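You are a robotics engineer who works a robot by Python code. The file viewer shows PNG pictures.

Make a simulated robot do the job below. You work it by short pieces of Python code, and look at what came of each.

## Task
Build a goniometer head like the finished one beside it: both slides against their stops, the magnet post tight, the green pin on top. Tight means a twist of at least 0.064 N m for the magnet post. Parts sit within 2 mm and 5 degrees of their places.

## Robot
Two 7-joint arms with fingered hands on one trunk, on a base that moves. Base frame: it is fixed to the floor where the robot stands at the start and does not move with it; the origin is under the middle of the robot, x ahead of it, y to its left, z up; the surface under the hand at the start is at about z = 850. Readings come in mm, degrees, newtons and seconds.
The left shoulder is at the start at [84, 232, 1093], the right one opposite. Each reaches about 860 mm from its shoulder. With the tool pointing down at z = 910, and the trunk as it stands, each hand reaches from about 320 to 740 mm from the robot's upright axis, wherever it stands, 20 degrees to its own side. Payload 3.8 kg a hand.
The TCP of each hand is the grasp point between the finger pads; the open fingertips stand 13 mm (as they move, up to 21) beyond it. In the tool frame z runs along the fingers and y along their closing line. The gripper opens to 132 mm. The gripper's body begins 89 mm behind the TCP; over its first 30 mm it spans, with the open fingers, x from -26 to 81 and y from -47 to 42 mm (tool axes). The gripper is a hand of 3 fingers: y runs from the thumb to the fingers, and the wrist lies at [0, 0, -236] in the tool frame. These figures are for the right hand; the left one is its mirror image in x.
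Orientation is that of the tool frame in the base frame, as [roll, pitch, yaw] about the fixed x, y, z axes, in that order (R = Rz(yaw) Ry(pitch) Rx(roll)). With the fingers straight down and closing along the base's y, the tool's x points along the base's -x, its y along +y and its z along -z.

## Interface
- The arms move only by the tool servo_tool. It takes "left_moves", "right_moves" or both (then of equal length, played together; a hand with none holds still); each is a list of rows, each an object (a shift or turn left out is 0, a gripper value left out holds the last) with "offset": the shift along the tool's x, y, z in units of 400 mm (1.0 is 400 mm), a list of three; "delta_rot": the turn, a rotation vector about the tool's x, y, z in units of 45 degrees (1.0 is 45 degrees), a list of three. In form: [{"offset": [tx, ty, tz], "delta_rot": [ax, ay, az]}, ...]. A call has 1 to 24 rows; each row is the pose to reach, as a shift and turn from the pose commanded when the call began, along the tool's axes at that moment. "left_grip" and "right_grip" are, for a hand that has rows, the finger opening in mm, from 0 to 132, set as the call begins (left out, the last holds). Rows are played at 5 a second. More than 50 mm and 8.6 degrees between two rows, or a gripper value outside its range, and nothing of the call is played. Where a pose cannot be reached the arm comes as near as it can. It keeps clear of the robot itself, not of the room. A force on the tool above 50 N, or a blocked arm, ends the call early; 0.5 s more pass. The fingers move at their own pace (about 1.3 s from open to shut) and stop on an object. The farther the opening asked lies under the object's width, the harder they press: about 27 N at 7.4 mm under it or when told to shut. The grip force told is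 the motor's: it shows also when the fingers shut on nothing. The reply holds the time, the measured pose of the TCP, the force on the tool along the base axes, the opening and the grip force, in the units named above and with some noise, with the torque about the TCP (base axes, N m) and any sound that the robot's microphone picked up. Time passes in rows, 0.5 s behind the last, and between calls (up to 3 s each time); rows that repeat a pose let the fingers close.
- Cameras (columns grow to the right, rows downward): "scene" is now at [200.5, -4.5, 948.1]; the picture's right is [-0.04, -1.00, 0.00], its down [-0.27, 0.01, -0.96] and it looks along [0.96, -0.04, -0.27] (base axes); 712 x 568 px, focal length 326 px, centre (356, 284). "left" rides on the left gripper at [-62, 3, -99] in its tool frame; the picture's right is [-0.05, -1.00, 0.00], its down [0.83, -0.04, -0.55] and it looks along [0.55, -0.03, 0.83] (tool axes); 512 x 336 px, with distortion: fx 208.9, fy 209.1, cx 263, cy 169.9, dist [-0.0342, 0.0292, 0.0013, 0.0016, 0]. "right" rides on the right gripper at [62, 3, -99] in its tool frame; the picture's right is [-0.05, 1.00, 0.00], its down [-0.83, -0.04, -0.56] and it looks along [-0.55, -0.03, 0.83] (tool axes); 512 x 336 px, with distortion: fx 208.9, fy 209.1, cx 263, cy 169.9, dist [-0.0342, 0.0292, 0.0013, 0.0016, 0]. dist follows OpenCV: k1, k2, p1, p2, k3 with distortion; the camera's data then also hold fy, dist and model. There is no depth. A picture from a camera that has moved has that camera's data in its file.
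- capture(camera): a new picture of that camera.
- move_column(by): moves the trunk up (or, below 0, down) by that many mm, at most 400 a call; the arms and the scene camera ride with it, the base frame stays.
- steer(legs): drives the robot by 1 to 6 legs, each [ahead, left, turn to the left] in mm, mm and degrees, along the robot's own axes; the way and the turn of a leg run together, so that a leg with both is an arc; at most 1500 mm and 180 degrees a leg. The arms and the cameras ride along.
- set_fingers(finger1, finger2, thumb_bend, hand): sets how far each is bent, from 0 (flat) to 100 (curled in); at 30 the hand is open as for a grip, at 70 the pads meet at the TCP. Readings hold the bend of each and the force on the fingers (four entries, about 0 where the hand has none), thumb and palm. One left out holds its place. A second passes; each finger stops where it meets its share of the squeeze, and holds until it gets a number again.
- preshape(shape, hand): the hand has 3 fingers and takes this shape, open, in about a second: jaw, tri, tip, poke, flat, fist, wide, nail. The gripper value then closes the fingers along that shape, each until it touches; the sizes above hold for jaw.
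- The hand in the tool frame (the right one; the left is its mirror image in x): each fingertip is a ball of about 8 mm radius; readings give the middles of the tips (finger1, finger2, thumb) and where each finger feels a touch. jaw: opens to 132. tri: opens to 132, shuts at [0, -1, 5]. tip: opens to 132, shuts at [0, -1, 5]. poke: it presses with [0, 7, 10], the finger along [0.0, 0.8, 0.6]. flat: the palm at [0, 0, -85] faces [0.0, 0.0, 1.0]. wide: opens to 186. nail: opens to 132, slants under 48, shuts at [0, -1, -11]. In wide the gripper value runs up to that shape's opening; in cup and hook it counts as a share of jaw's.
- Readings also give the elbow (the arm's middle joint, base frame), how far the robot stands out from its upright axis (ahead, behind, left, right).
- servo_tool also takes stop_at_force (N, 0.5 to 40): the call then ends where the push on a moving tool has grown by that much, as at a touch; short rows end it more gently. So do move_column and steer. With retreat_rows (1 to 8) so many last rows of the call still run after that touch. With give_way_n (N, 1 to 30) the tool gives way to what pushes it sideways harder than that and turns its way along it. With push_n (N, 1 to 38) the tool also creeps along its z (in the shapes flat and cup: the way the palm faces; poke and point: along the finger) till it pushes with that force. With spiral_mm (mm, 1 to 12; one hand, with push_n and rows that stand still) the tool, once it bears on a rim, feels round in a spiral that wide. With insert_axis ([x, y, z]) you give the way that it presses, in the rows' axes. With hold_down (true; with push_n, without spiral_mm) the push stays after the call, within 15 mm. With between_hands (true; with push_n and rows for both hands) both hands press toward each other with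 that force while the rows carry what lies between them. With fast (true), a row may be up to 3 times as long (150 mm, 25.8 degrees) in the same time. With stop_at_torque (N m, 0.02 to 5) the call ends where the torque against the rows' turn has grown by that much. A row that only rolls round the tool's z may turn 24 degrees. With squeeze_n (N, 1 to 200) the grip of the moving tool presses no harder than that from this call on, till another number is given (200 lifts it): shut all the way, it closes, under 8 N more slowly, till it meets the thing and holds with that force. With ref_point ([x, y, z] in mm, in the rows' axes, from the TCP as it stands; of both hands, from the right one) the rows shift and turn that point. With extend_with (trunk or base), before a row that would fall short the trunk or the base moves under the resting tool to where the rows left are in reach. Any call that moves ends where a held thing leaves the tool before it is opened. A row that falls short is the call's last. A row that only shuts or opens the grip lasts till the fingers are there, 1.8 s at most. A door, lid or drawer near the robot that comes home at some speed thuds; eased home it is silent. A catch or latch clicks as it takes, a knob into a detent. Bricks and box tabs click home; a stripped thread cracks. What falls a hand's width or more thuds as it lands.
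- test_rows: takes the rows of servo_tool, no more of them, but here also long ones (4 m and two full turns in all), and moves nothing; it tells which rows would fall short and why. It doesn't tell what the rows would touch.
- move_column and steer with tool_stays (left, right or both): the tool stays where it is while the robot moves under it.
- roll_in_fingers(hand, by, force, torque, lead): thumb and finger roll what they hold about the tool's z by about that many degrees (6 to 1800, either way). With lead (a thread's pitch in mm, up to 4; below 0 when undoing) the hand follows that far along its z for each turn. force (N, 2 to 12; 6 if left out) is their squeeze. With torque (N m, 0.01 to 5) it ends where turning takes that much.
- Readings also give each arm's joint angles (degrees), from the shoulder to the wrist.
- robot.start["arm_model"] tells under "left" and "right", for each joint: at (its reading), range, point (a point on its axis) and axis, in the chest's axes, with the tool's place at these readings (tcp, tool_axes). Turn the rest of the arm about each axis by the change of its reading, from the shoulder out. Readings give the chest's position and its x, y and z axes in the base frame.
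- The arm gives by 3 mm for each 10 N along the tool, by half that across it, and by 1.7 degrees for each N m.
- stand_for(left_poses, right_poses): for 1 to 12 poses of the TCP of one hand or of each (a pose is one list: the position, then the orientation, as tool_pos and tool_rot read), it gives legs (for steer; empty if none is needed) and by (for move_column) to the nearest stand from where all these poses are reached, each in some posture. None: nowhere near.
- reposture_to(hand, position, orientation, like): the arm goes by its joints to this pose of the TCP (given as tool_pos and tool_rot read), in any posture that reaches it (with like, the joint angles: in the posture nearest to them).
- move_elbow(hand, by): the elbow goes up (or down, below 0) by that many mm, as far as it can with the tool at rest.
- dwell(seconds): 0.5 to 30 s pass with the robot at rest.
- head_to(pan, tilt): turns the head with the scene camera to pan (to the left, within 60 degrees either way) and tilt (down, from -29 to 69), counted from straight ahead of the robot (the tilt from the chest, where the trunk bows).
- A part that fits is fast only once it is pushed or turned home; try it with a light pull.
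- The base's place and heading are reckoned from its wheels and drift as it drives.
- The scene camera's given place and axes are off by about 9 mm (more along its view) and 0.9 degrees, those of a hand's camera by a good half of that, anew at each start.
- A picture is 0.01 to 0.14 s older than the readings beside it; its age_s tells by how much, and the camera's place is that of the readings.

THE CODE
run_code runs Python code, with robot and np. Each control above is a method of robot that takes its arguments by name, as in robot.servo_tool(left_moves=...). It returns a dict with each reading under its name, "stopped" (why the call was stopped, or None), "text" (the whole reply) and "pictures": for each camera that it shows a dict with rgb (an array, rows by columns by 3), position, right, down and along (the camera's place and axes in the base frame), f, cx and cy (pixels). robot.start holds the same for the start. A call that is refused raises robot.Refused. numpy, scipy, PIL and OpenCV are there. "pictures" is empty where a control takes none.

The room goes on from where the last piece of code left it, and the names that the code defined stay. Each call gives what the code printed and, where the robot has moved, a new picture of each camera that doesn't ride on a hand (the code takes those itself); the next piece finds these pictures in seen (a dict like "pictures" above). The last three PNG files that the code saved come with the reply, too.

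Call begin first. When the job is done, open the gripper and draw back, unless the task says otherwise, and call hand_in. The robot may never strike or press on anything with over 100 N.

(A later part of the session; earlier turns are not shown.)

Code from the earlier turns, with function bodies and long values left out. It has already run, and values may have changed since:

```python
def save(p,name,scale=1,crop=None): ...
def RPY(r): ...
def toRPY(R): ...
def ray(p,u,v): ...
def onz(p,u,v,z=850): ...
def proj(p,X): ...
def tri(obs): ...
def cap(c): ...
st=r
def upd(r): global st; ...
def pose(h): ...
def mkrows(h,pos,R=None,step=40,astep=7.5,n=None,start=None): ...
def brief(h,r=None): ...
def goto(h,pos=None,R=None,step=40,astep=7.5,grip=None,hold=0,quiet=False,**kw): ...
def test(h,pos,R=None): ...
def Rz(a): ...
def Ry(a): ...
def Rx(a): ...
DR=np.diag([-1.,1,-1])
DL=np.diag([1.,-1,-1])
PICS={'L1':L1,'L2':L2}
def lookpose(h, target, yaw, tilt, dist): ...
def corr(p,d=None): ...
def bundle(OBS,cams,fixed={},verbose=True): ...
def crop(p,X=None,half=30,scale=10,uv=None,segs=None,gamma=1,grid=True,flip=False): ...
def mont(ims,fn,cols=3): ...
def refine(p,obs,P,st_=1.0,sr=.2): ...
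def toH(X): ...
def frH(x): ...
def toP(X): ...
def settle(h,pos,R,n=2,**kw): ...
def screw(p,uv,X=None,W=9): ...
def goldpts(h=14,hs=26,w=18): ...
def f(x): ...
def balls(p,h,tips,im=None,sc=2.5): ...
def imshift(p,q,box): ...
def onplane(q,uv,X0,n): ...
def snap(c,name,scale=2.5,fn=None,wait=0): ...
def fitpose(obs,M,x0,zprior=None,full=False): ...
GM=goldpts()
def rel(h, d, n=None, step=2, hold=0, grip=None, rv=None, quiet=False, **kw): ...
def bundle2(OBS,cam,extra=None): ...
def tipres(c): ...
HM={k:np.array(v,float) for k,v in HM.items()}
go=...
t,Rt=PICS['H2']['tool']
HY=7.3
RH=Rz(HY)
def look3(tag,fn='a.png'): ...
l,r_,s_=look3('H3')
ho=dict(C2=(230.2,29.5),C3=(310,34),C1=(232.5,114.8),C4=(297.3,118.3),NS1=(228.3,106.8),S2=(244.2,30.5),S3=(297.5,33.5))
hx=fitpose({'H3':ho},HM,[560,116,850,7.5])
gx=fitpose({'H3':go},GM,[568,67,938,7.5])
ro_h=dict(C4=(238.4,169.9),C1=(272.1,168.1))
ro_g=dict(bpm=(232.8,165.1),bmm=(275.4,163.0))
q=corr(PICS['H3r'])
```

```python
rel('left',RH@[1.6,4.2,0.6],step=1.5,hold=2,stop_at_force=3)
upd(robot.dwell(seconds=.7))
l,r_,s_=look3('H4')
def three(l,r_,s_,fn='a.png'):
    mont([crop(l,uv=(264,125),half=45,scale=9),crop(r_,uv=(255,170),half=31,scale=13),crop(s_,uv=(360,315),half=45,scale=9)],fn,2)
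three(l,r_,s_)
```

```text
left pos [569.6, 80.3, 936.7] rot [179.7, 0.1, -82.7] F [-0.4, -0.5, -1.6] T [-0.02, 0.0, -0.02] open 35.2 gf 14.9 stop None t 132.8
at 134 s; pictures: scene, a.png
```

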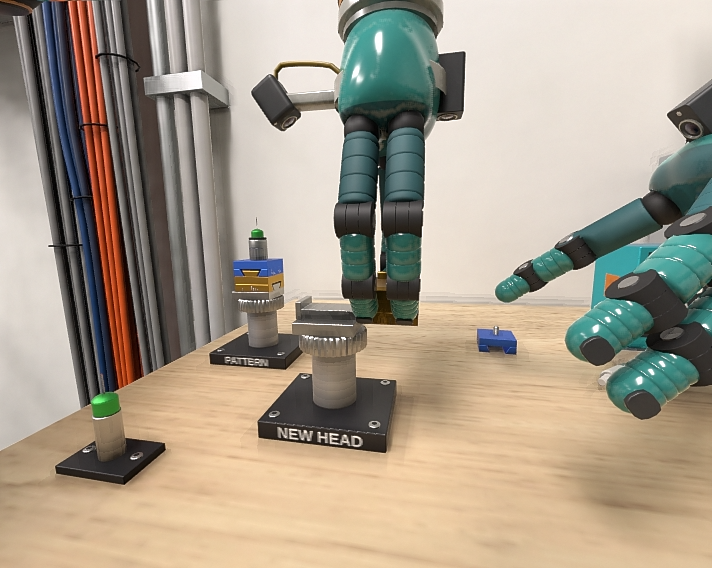

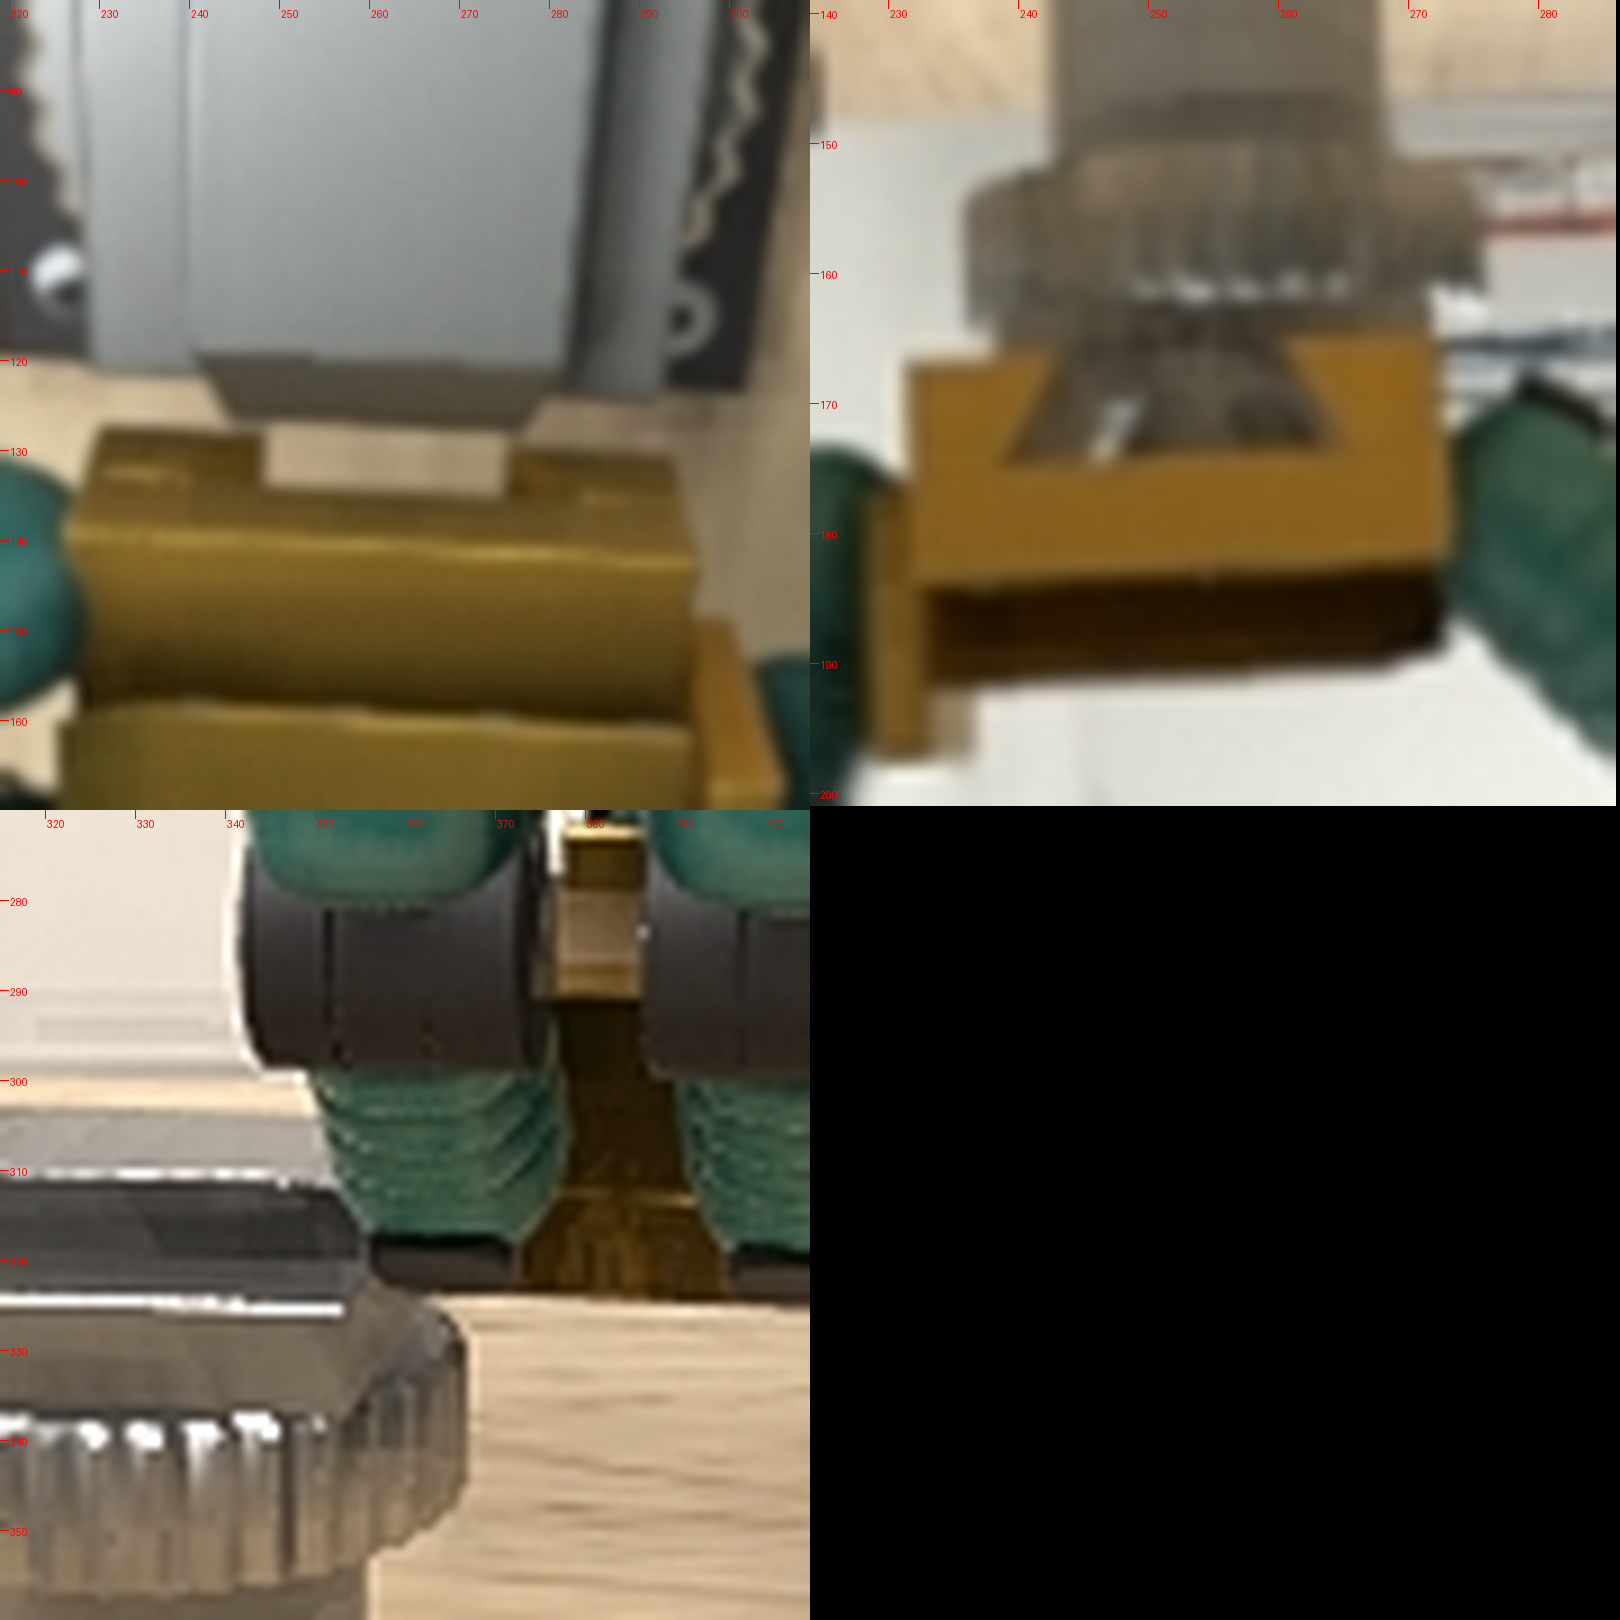

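```python
rel('left',RH@[-0.2,5,-0.2],step=1,stop_at_force=5)
if not st['stopped']: rel('left',RH@[-0.2,7,-0.6],step=1,stop_at_force=5)
upd(robot.dwell(seconds=.7)); print(st['left_mean force'],st['left_torque'],st['left_finger forces'])
l,r_,s_=look3('H5'); three(l,r_,s_)
```

```text
left pos [567.0, 84.7, 937.3] rot [179.7, 0.1, -82.6] F [-0.6, -1.2, -2.2] T [-0.05, 0.0, 0.03] open 34.7 gf 15.4 stop None t 135.0
left pos [570.2, 89.1, 936.2] rot [179.7, 0.1, -82.6] F [-1.8, -1.9, -0.9] T [-0.01, -0.02, 0.02] open 34.6 gf 15.1 stop None t 136.8
[-1.9, -1.65, -0.66] [0.03, 0.02, 0.08] [7.4, 8.1, 0.0, 0.0, 13.3, 0.1]
at 138 s; pictures: scene, a.png
```

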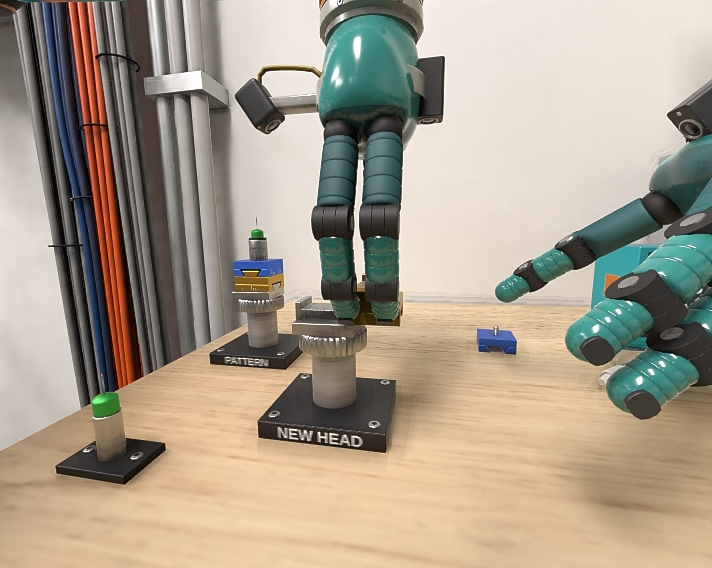

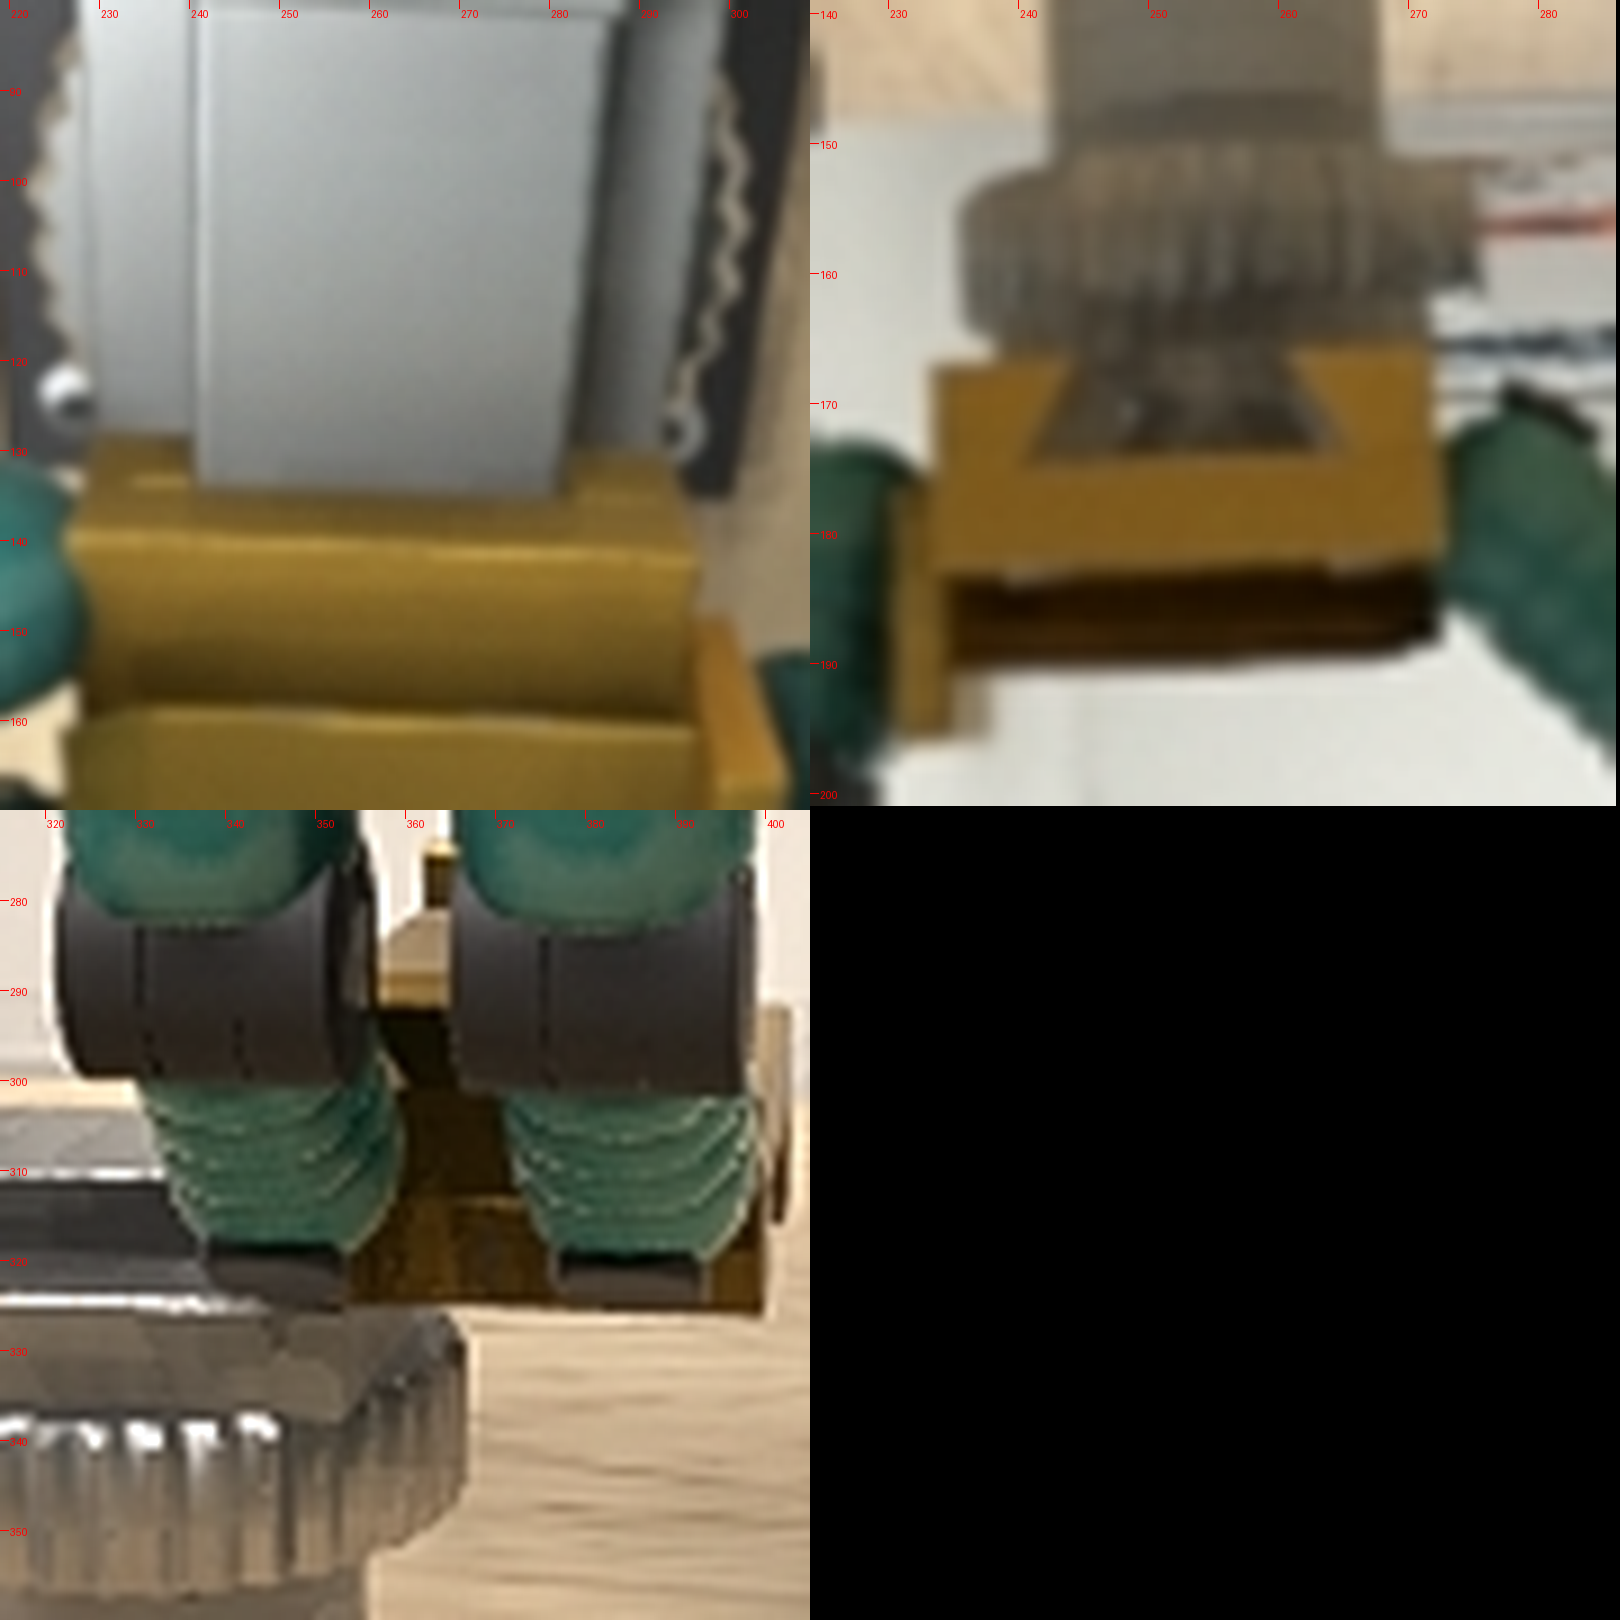

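```python
def mf(h='left'):
    upd(robot.dwell(seconds=.6)); print('meanF head axes',RH.T@np.array(st[h+'_mean force']),'T',st[h+'_torque'],st[h+'_finger forces'],'pos',toH(st[h+'_tool_pos']))
rel('left',RH@[-0.4,10,0],step=1.2,stop_at_force=6); mf()
rel('left',RH@[0,10,0],step=1.2,stop_at_force=6); mf()
l,r_,s_=look3('H6'); three(l,r_,s_)
```

```text
left pos [567.3, 101.0, 937.1] rot [179.6, 0.1, -82.7] F [-1.7, -1.4, -3.4] T [-0.01, -0.01, 0.0] open 34.6 gf 14.8 stop None t 139.5
meanF head axes [-2.23 -0.97 -2.78] T [-0.01, -0.01, -0.02] [7.4, 8.2, 0.1, 0.1, 13.2, 0.0] pos [  2.76 -18.07 937.1 ]
left pos [565.3, 111.3, 936.8] rot [179.6, 0.1, -82.7] F [1.1, -1.8, -1.9] T [-0.02, 0.01, -0.02] open 34.4 gf 15.3 stop None t 142.3
meanF head axes [ 0.2  -0.87 -2.97] T [-0.01, -0.02, -0.03] [6.7, 6.9, 0.0, 0.0, 14.1, 0.1] pos [  2.1  -7.5 936.8]
at 143 s; pictures: scene, a.png
```

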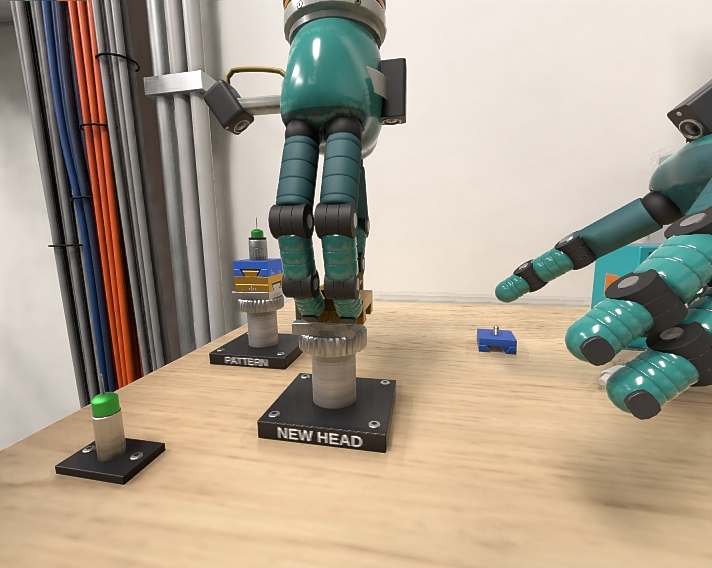

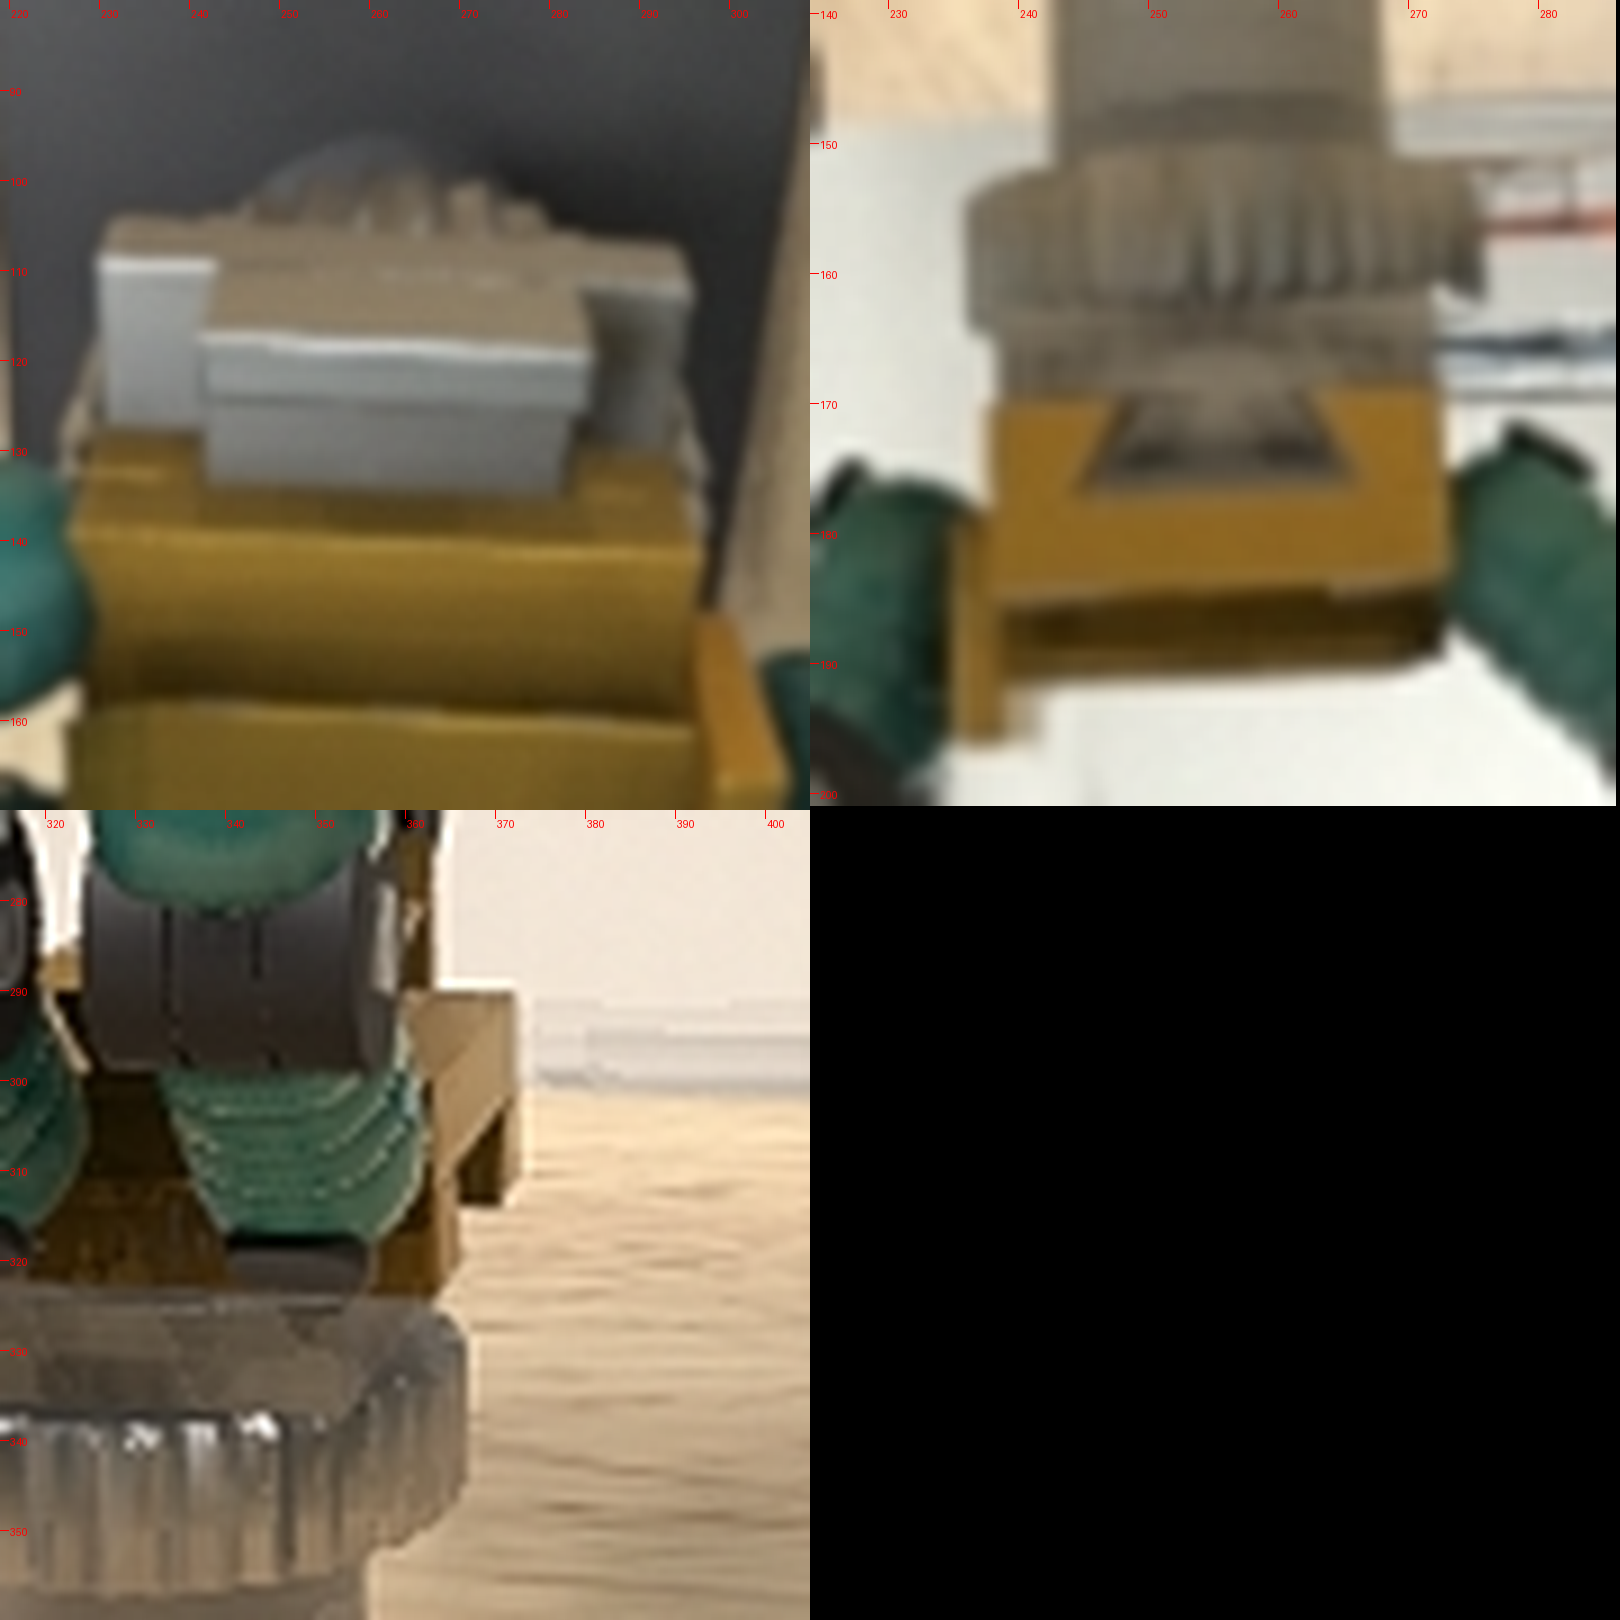

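```python
r=rel('left',RH@[0,11,-0.5],step=.8,stop_at_force=7); print(r['text'][-400:]); mf()
l,r_,s_=look3('H7'); three(l,r_,s_)
```

```text
left pos [564.7, 116.6, 937.5] rot [179.8, -0.3, -82.7] F [0.9, -2.8, -1.8] T [0.01, 0.03, -0.02] open 34.2 gf 14.8 stop stopped in row 14 (left hand): the force on the tool changed by as much as was asked; the commanded pose now lies on the row's line, as far along as the tool got t 146.4
0]
robot x, y, heading: [169.1, 2.5, -0.0]
stands out: [488.0, 280.0, 477.0, 533.0]
chest position: [208.2, 1.5, 1079.5]
chest axes: [[0.8968, -0.0017, -0.4424], [0.002, 1.0, 0.0003], [0.4424, -0.0012, 0.8968]]
head pan, tilt: [18.0, 8.0]
stopped in row 14 (left hand): the force on the tool changed by as much as was asked; the commanded pose now lies on the row's line, as far along as the tool got
meanF head axes [ 0.36 -3.02 -2.01] T [-0.03, 0.01, -0.01] [7.0, 6.9, 0.0, 0.0, 14.1, 0.0] pos [  2.17  -2.27 937.5 ]
at 147 s; pictures: scene, a.png
```

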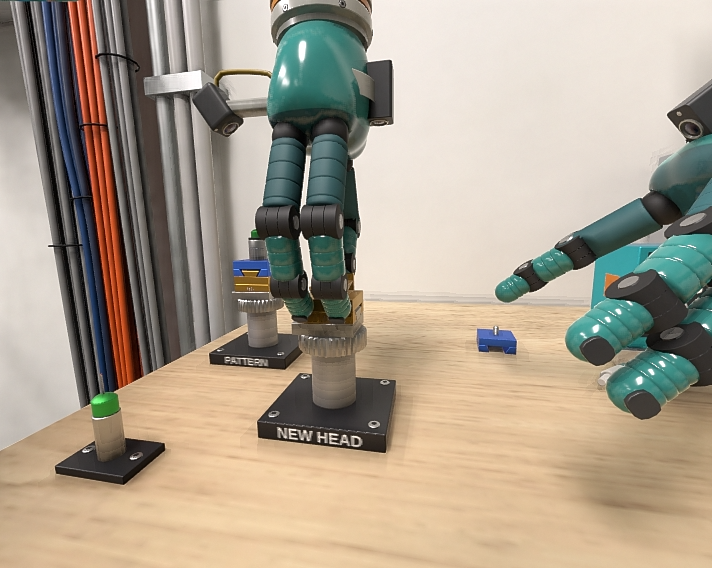

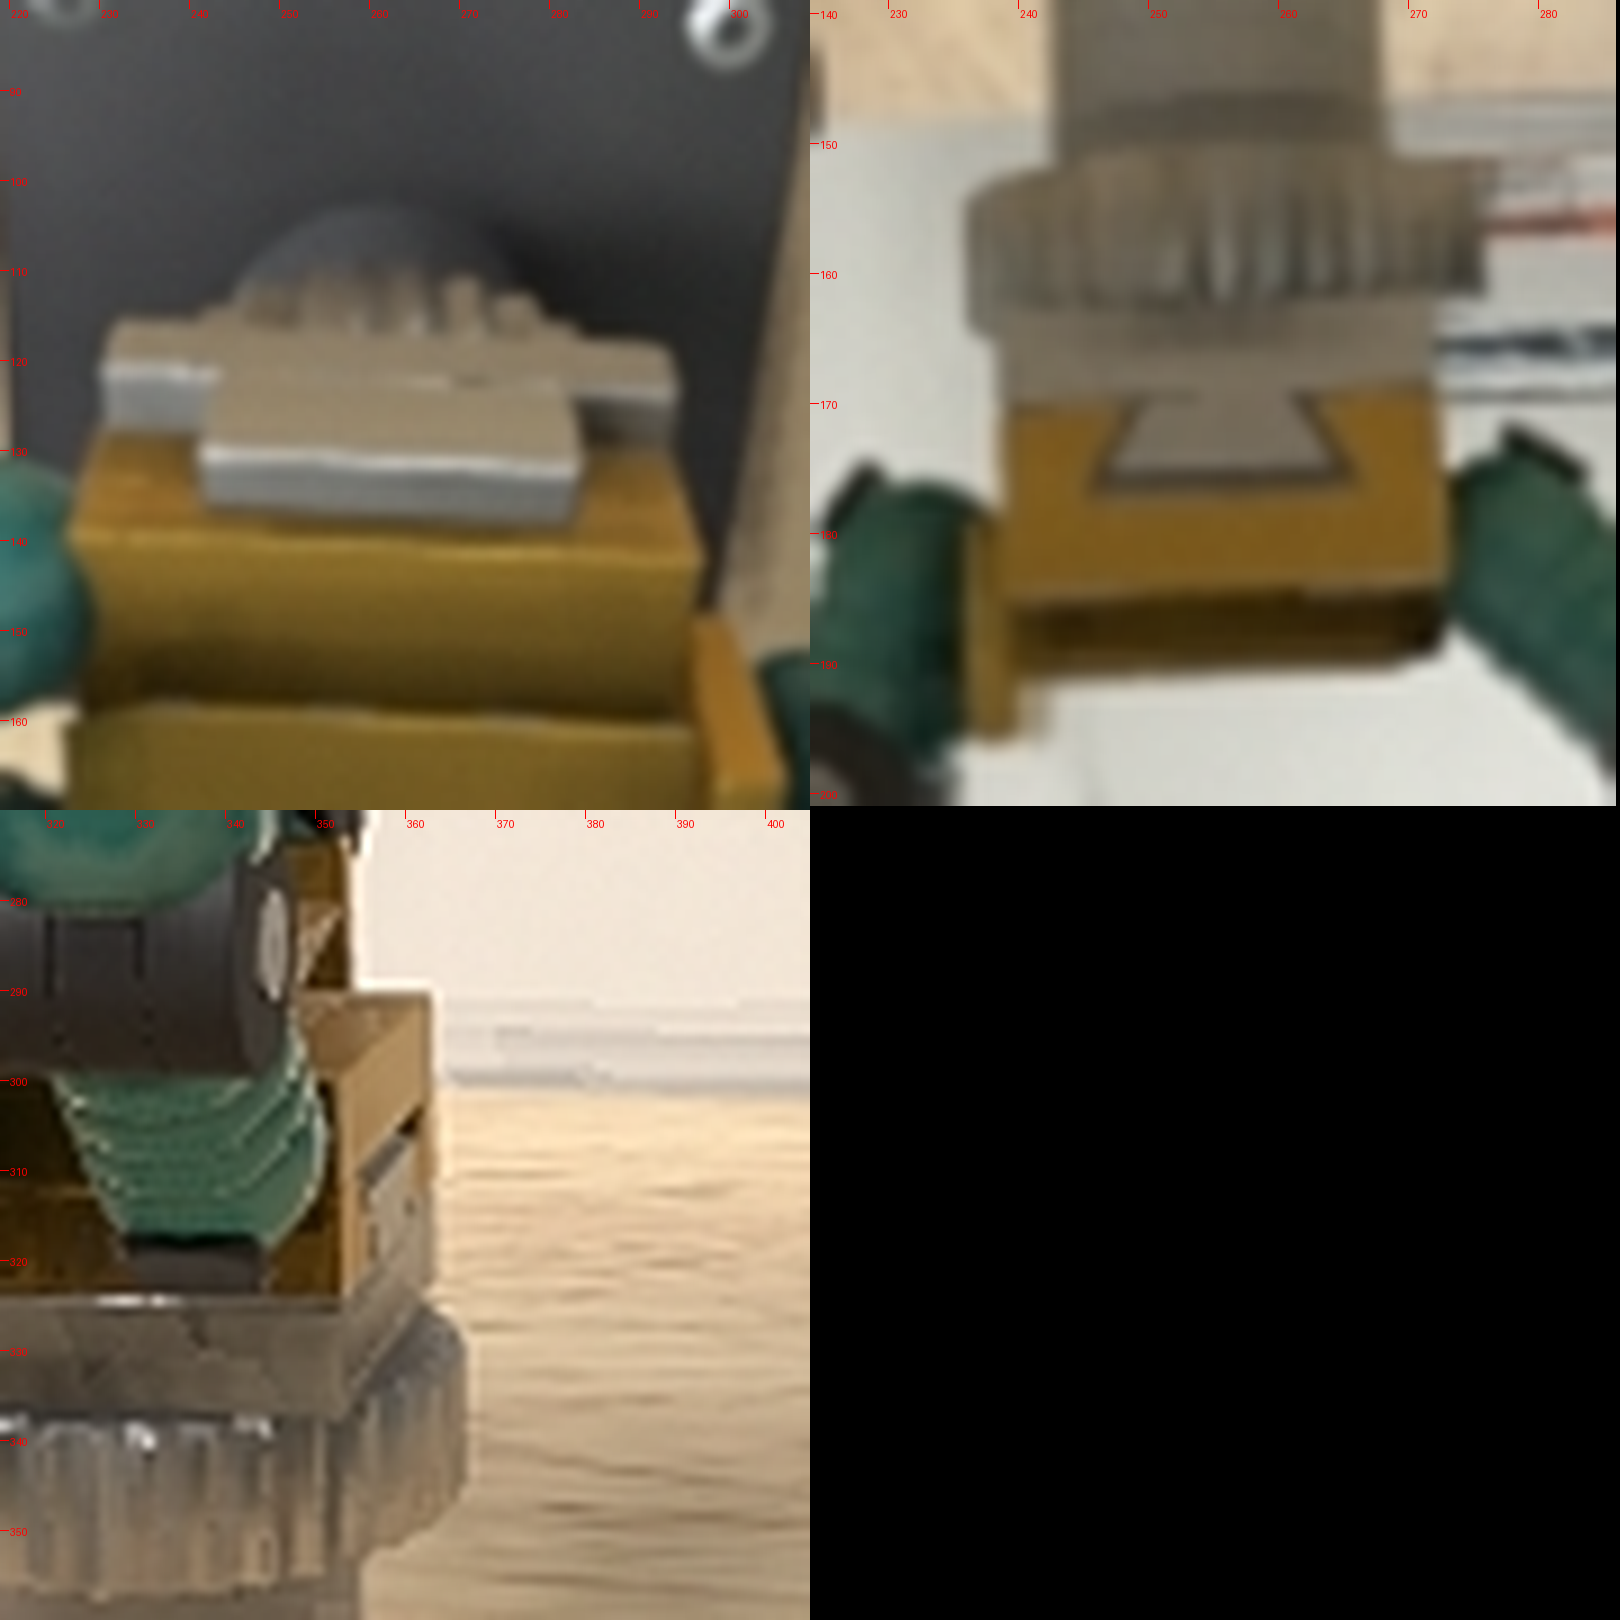

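```python
rel('left',[0,0,0],n=1,hold=4,grip=62)
rel('left',[0,0,60],step=10)
goto('right',[575,-70,990],Rz(HY+90)@Ry(-35)@DR,step=25)
goto('right',[520,-220,1060],Rz(60)@DR,step=30)
upd(robot.dwell(seconds=.6))
l=snap('left','H8'); s_=snap('scene','H8s')
mont([crop(l,frH([0,0,930]),half=40,scale=9),crop(s_,uv=(325,310),half=45,scale=8)],'a.png',2)
test('left',[720,0,930],Rz(0)@DL); test('left',[720,0,930],Rz(-175)@DL)
```

```text
left pos [566.3, 118.4, 936.5] rot [179.8, -0.2, -82.6] F [-0.4, 0.2, 0.7] T [0.03, -0.02, 0.05] open 62.5 gf 0.0 stop None t 148.9
left pos [564.8, 117.8, 996.7] rot [179.8, -0.2, -82.6] F [-0.4, 0.2, -0.3] T [0.02, 0.01, -0.03] open 62.6 gf 0.0 stop None t 150.6
right pos [574.3, -72.2, 992.3] rot [179.7, 35.0, -82.8] F [0.3, 1.3, -0.6] T [-0.01, 0.0, -0.01] open 132.1 gf 0.1 stop None t 151.8
right pos [521.1, -217.6, 1056.4] rot [180.0, 0.1, -119.7] F [-0.4, 0.6, -0.1] T [0.01, 0.01, 0.0] open 132.1 gf 0.1 stop None t 153.7
every row is in reach
left fingertips at the last pose, as now bent (base frame): [[708.0, -37.0, 925.0], [732.0, -37.0, 924.0], [720.0, 43.0, 925.0]]
every row is in reach
left fingertips at the last pose, as now bent (base frame): [[728.0, 42.0, 925.0], [705.0, 40.0, 924.0], [724.0, -39.0, 925.0]]
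at 154 s; pictures: scene, a.png
```

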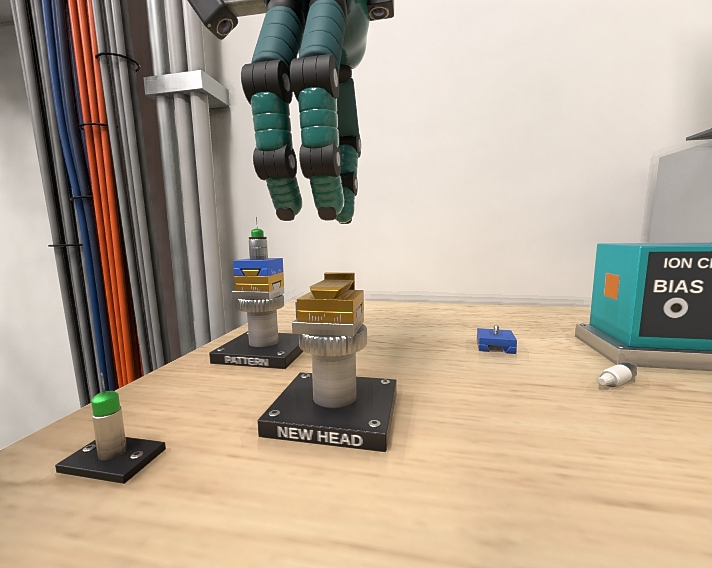

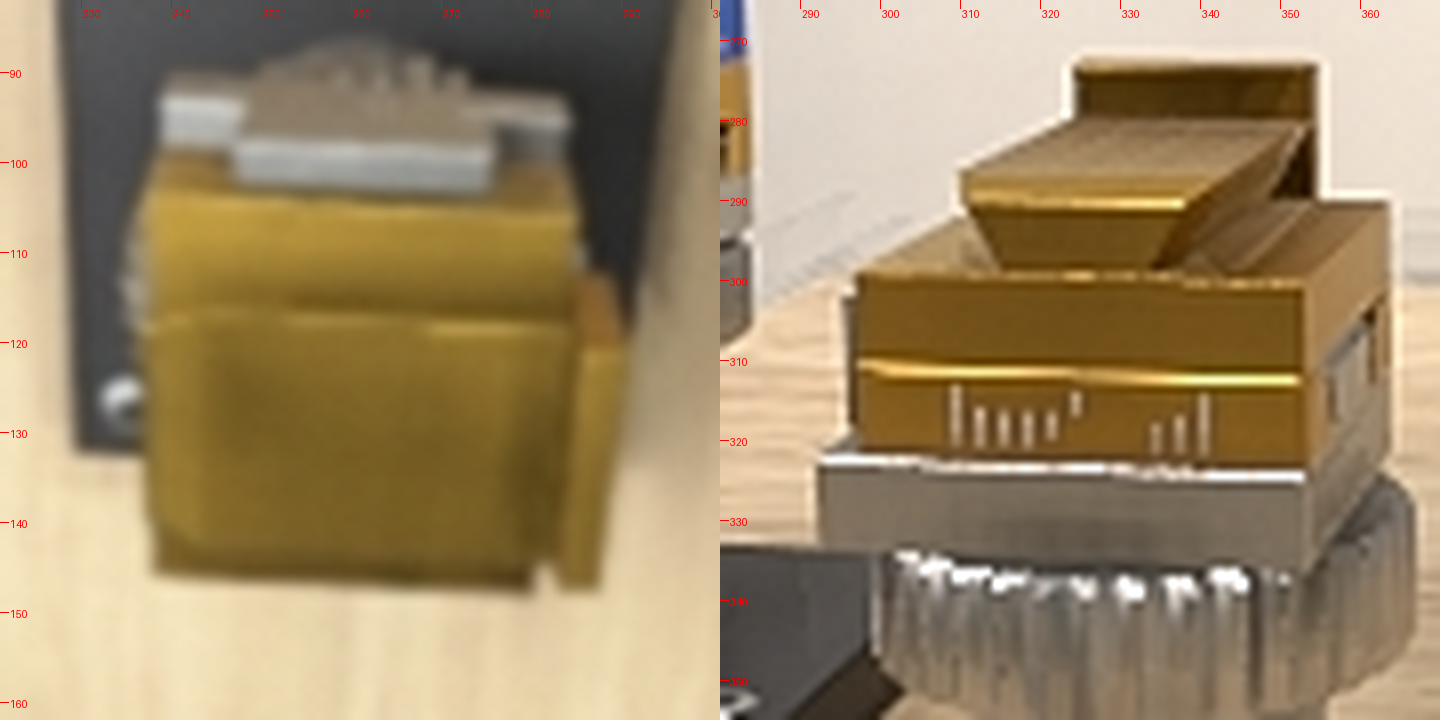

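```python
goto('left',[640,60,1020],Rz(-100)@DL,step=30)
goto('left',[735,10,950],Rz(-110)@DL,step=25,hold=2,grip=70); snap('left','B1',wait=.6)
goto('left',[745,-10,950],Rz(-210)@DL,step=25,hold=2); snap('left','B2',wait=.6)
goto('left',[750,0,915],Rz(-177)@DL,step=15,hold=2); snap('left','B3',wait=.6,fn='b.png')
mont([crop(PICS[k],[738,-3,860],half=38,scale=8) for k in ['B1','B2','B3']],'a.png',2)
```

```text
left pos [640.3, 60.8, 1022.1] rot [179.7, 0.2, -99.7] F [0.3, 0.3, 0.1] T [0.01, -0.03, 0.04] open 62.6 gf 0.1 stop None t 155.5
left pos [733.1, 11.1, 948.7] rot [-179.6, 0.3, -110.0] F [0.1, 0.1, 0.1] T [-0.04, -0.03, 0.01] open 70.4 gf 0.1 stop None t 157.2
left pos [747.2, -10.2, 951.0] rot [-179.7, 0.1, 150.0] F [0.9, -0.1, -0.3] T [0.01, -0.01, -0.01] open 70.4 gf 0.1 stop None t 161.0
left pos [749.9, -0.2, 912.1] rot [-179.9, 0.0, -176.9] F [0.2, -0.2, -0.7] T [-0.01, 0.02, 0.01] open 70.4 gf 0.1 stop None t 163.1
at 164 s; pictures: scene, b.png, a.png
```

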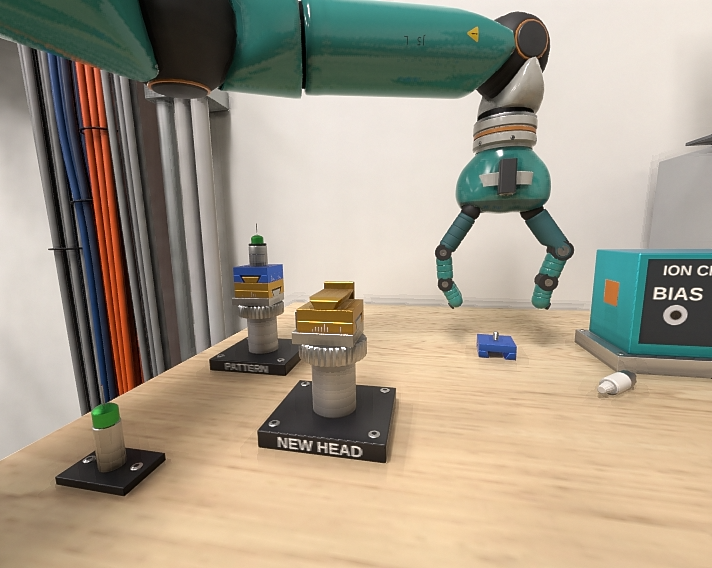

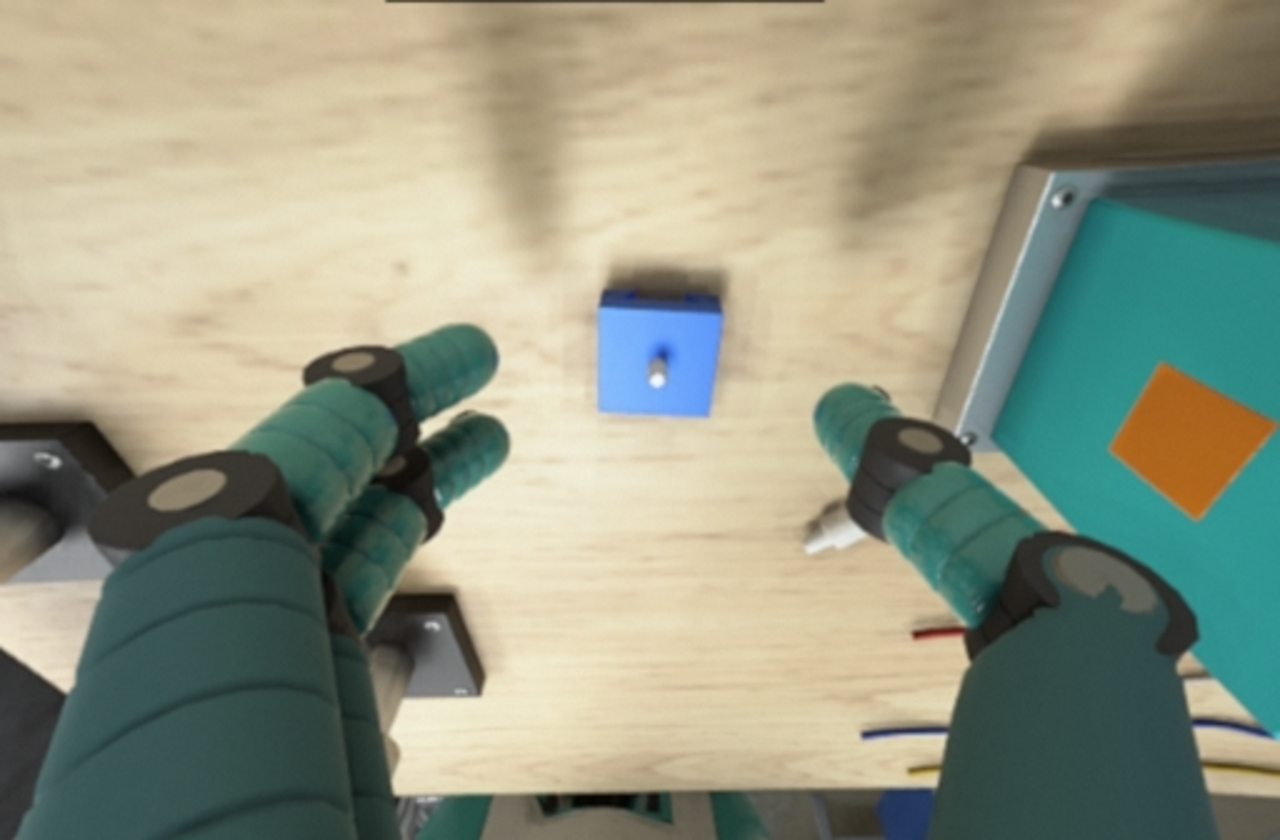

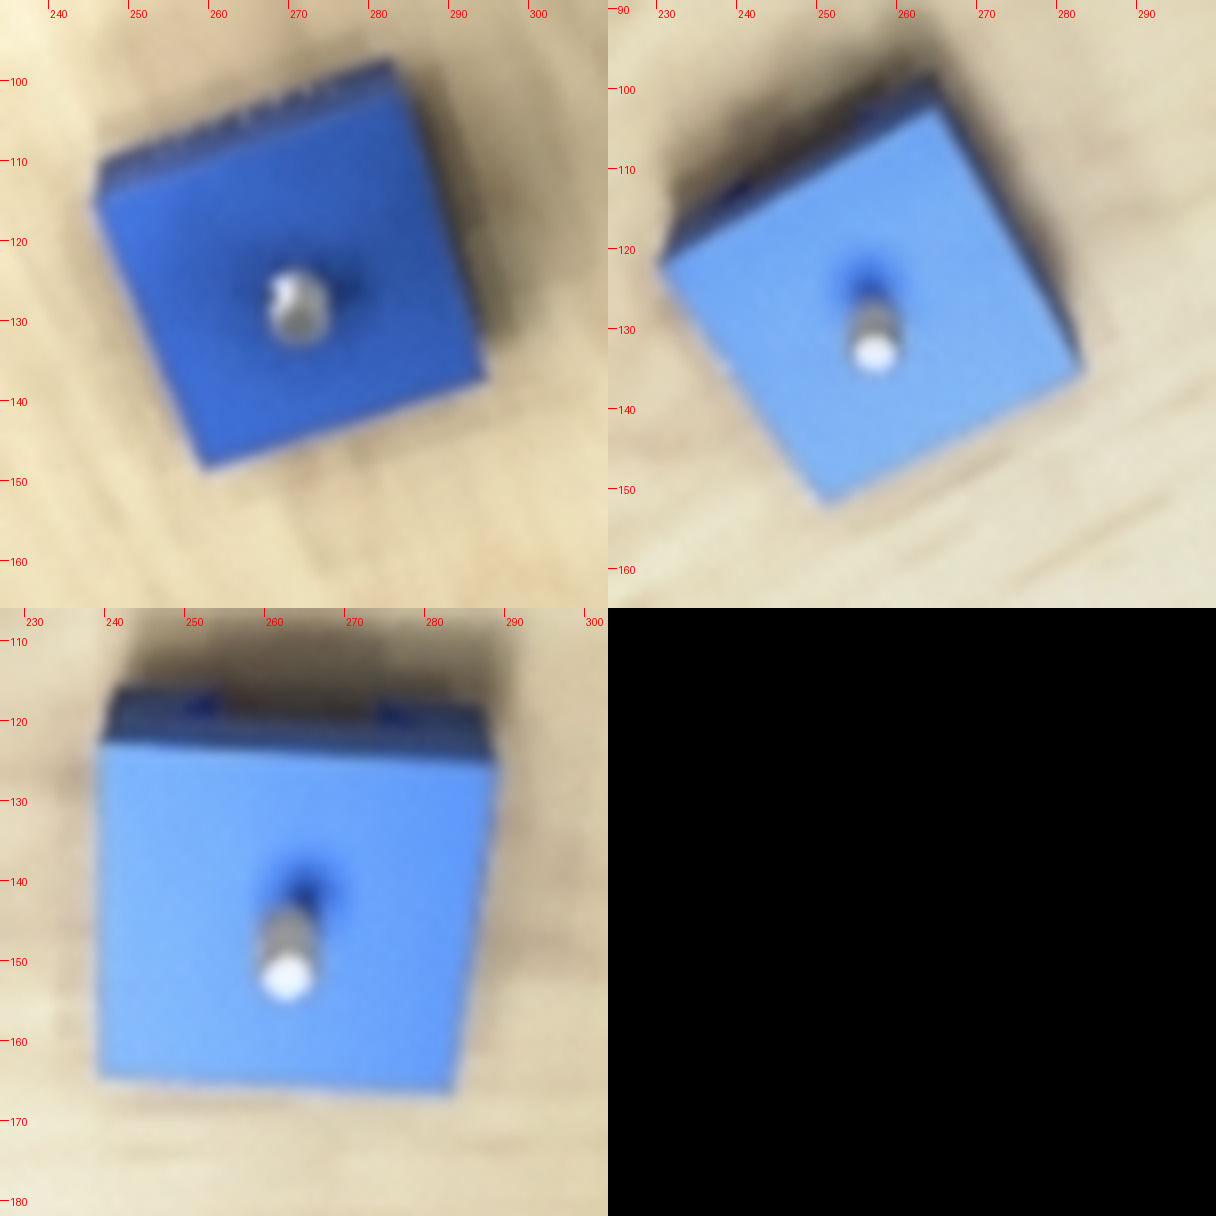

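```python
BM=goldpts(); BM['stud']=np.array([0,0,23.])
BO=dict(B3=dict(tpp=(239.5,122.8),tpm=(289.4,125.4),tmp=(239.1,164.8),tmm=(283.9,167),bpp=(241.4,115.8),bpm=(287.5,118.3)),
B1=dict(tmp=(245.6,115.4),tpp=(283.8,101.5),tpm=(295.1,137.6),tmm=(259.5,149.3),bmp=(246.6,110),bpp=(282.9,97)),
B2=dict(tpp=(230.1,122),tpm=(265,101.9),tmm=(283.8,135.5),tmp=(251.5,152.5)))
for k,uv in dict(B1=(271.4,130.6),B2=(257.4,133.1),B3=(262.9,152.3)).items():
    x=fitpose({k:BO[k]},BM,[738,-3,850,3]); o,d=ray(corr(PICS[k]),*uv); tt=((x[:2]-o[:2])@d[:2])/(d[:2]@d[:2]); print('stud top',o+tt*d-x[:3])
bx=x
mont([crop(PICS['G7'],uv=(45,190),half=45,scale=8),crop(PICS['R3'],uv=(55,15),half=45,scale=8)],'a.png')
```

```text
fit [738.01   0.01 850.57   2.79] rms 0.23
stud top [-0.08  0.01 22.57]
fit [740.03   0.71 851.8    3.02] rms 0.16
stud top [ 0.03  0.06 23.17]
fit [738.59  -0.98 851.96   2.46] rms 0.18
stud top [-0.02  0.15 23.23]
at 164 s; pictures: a.png
```

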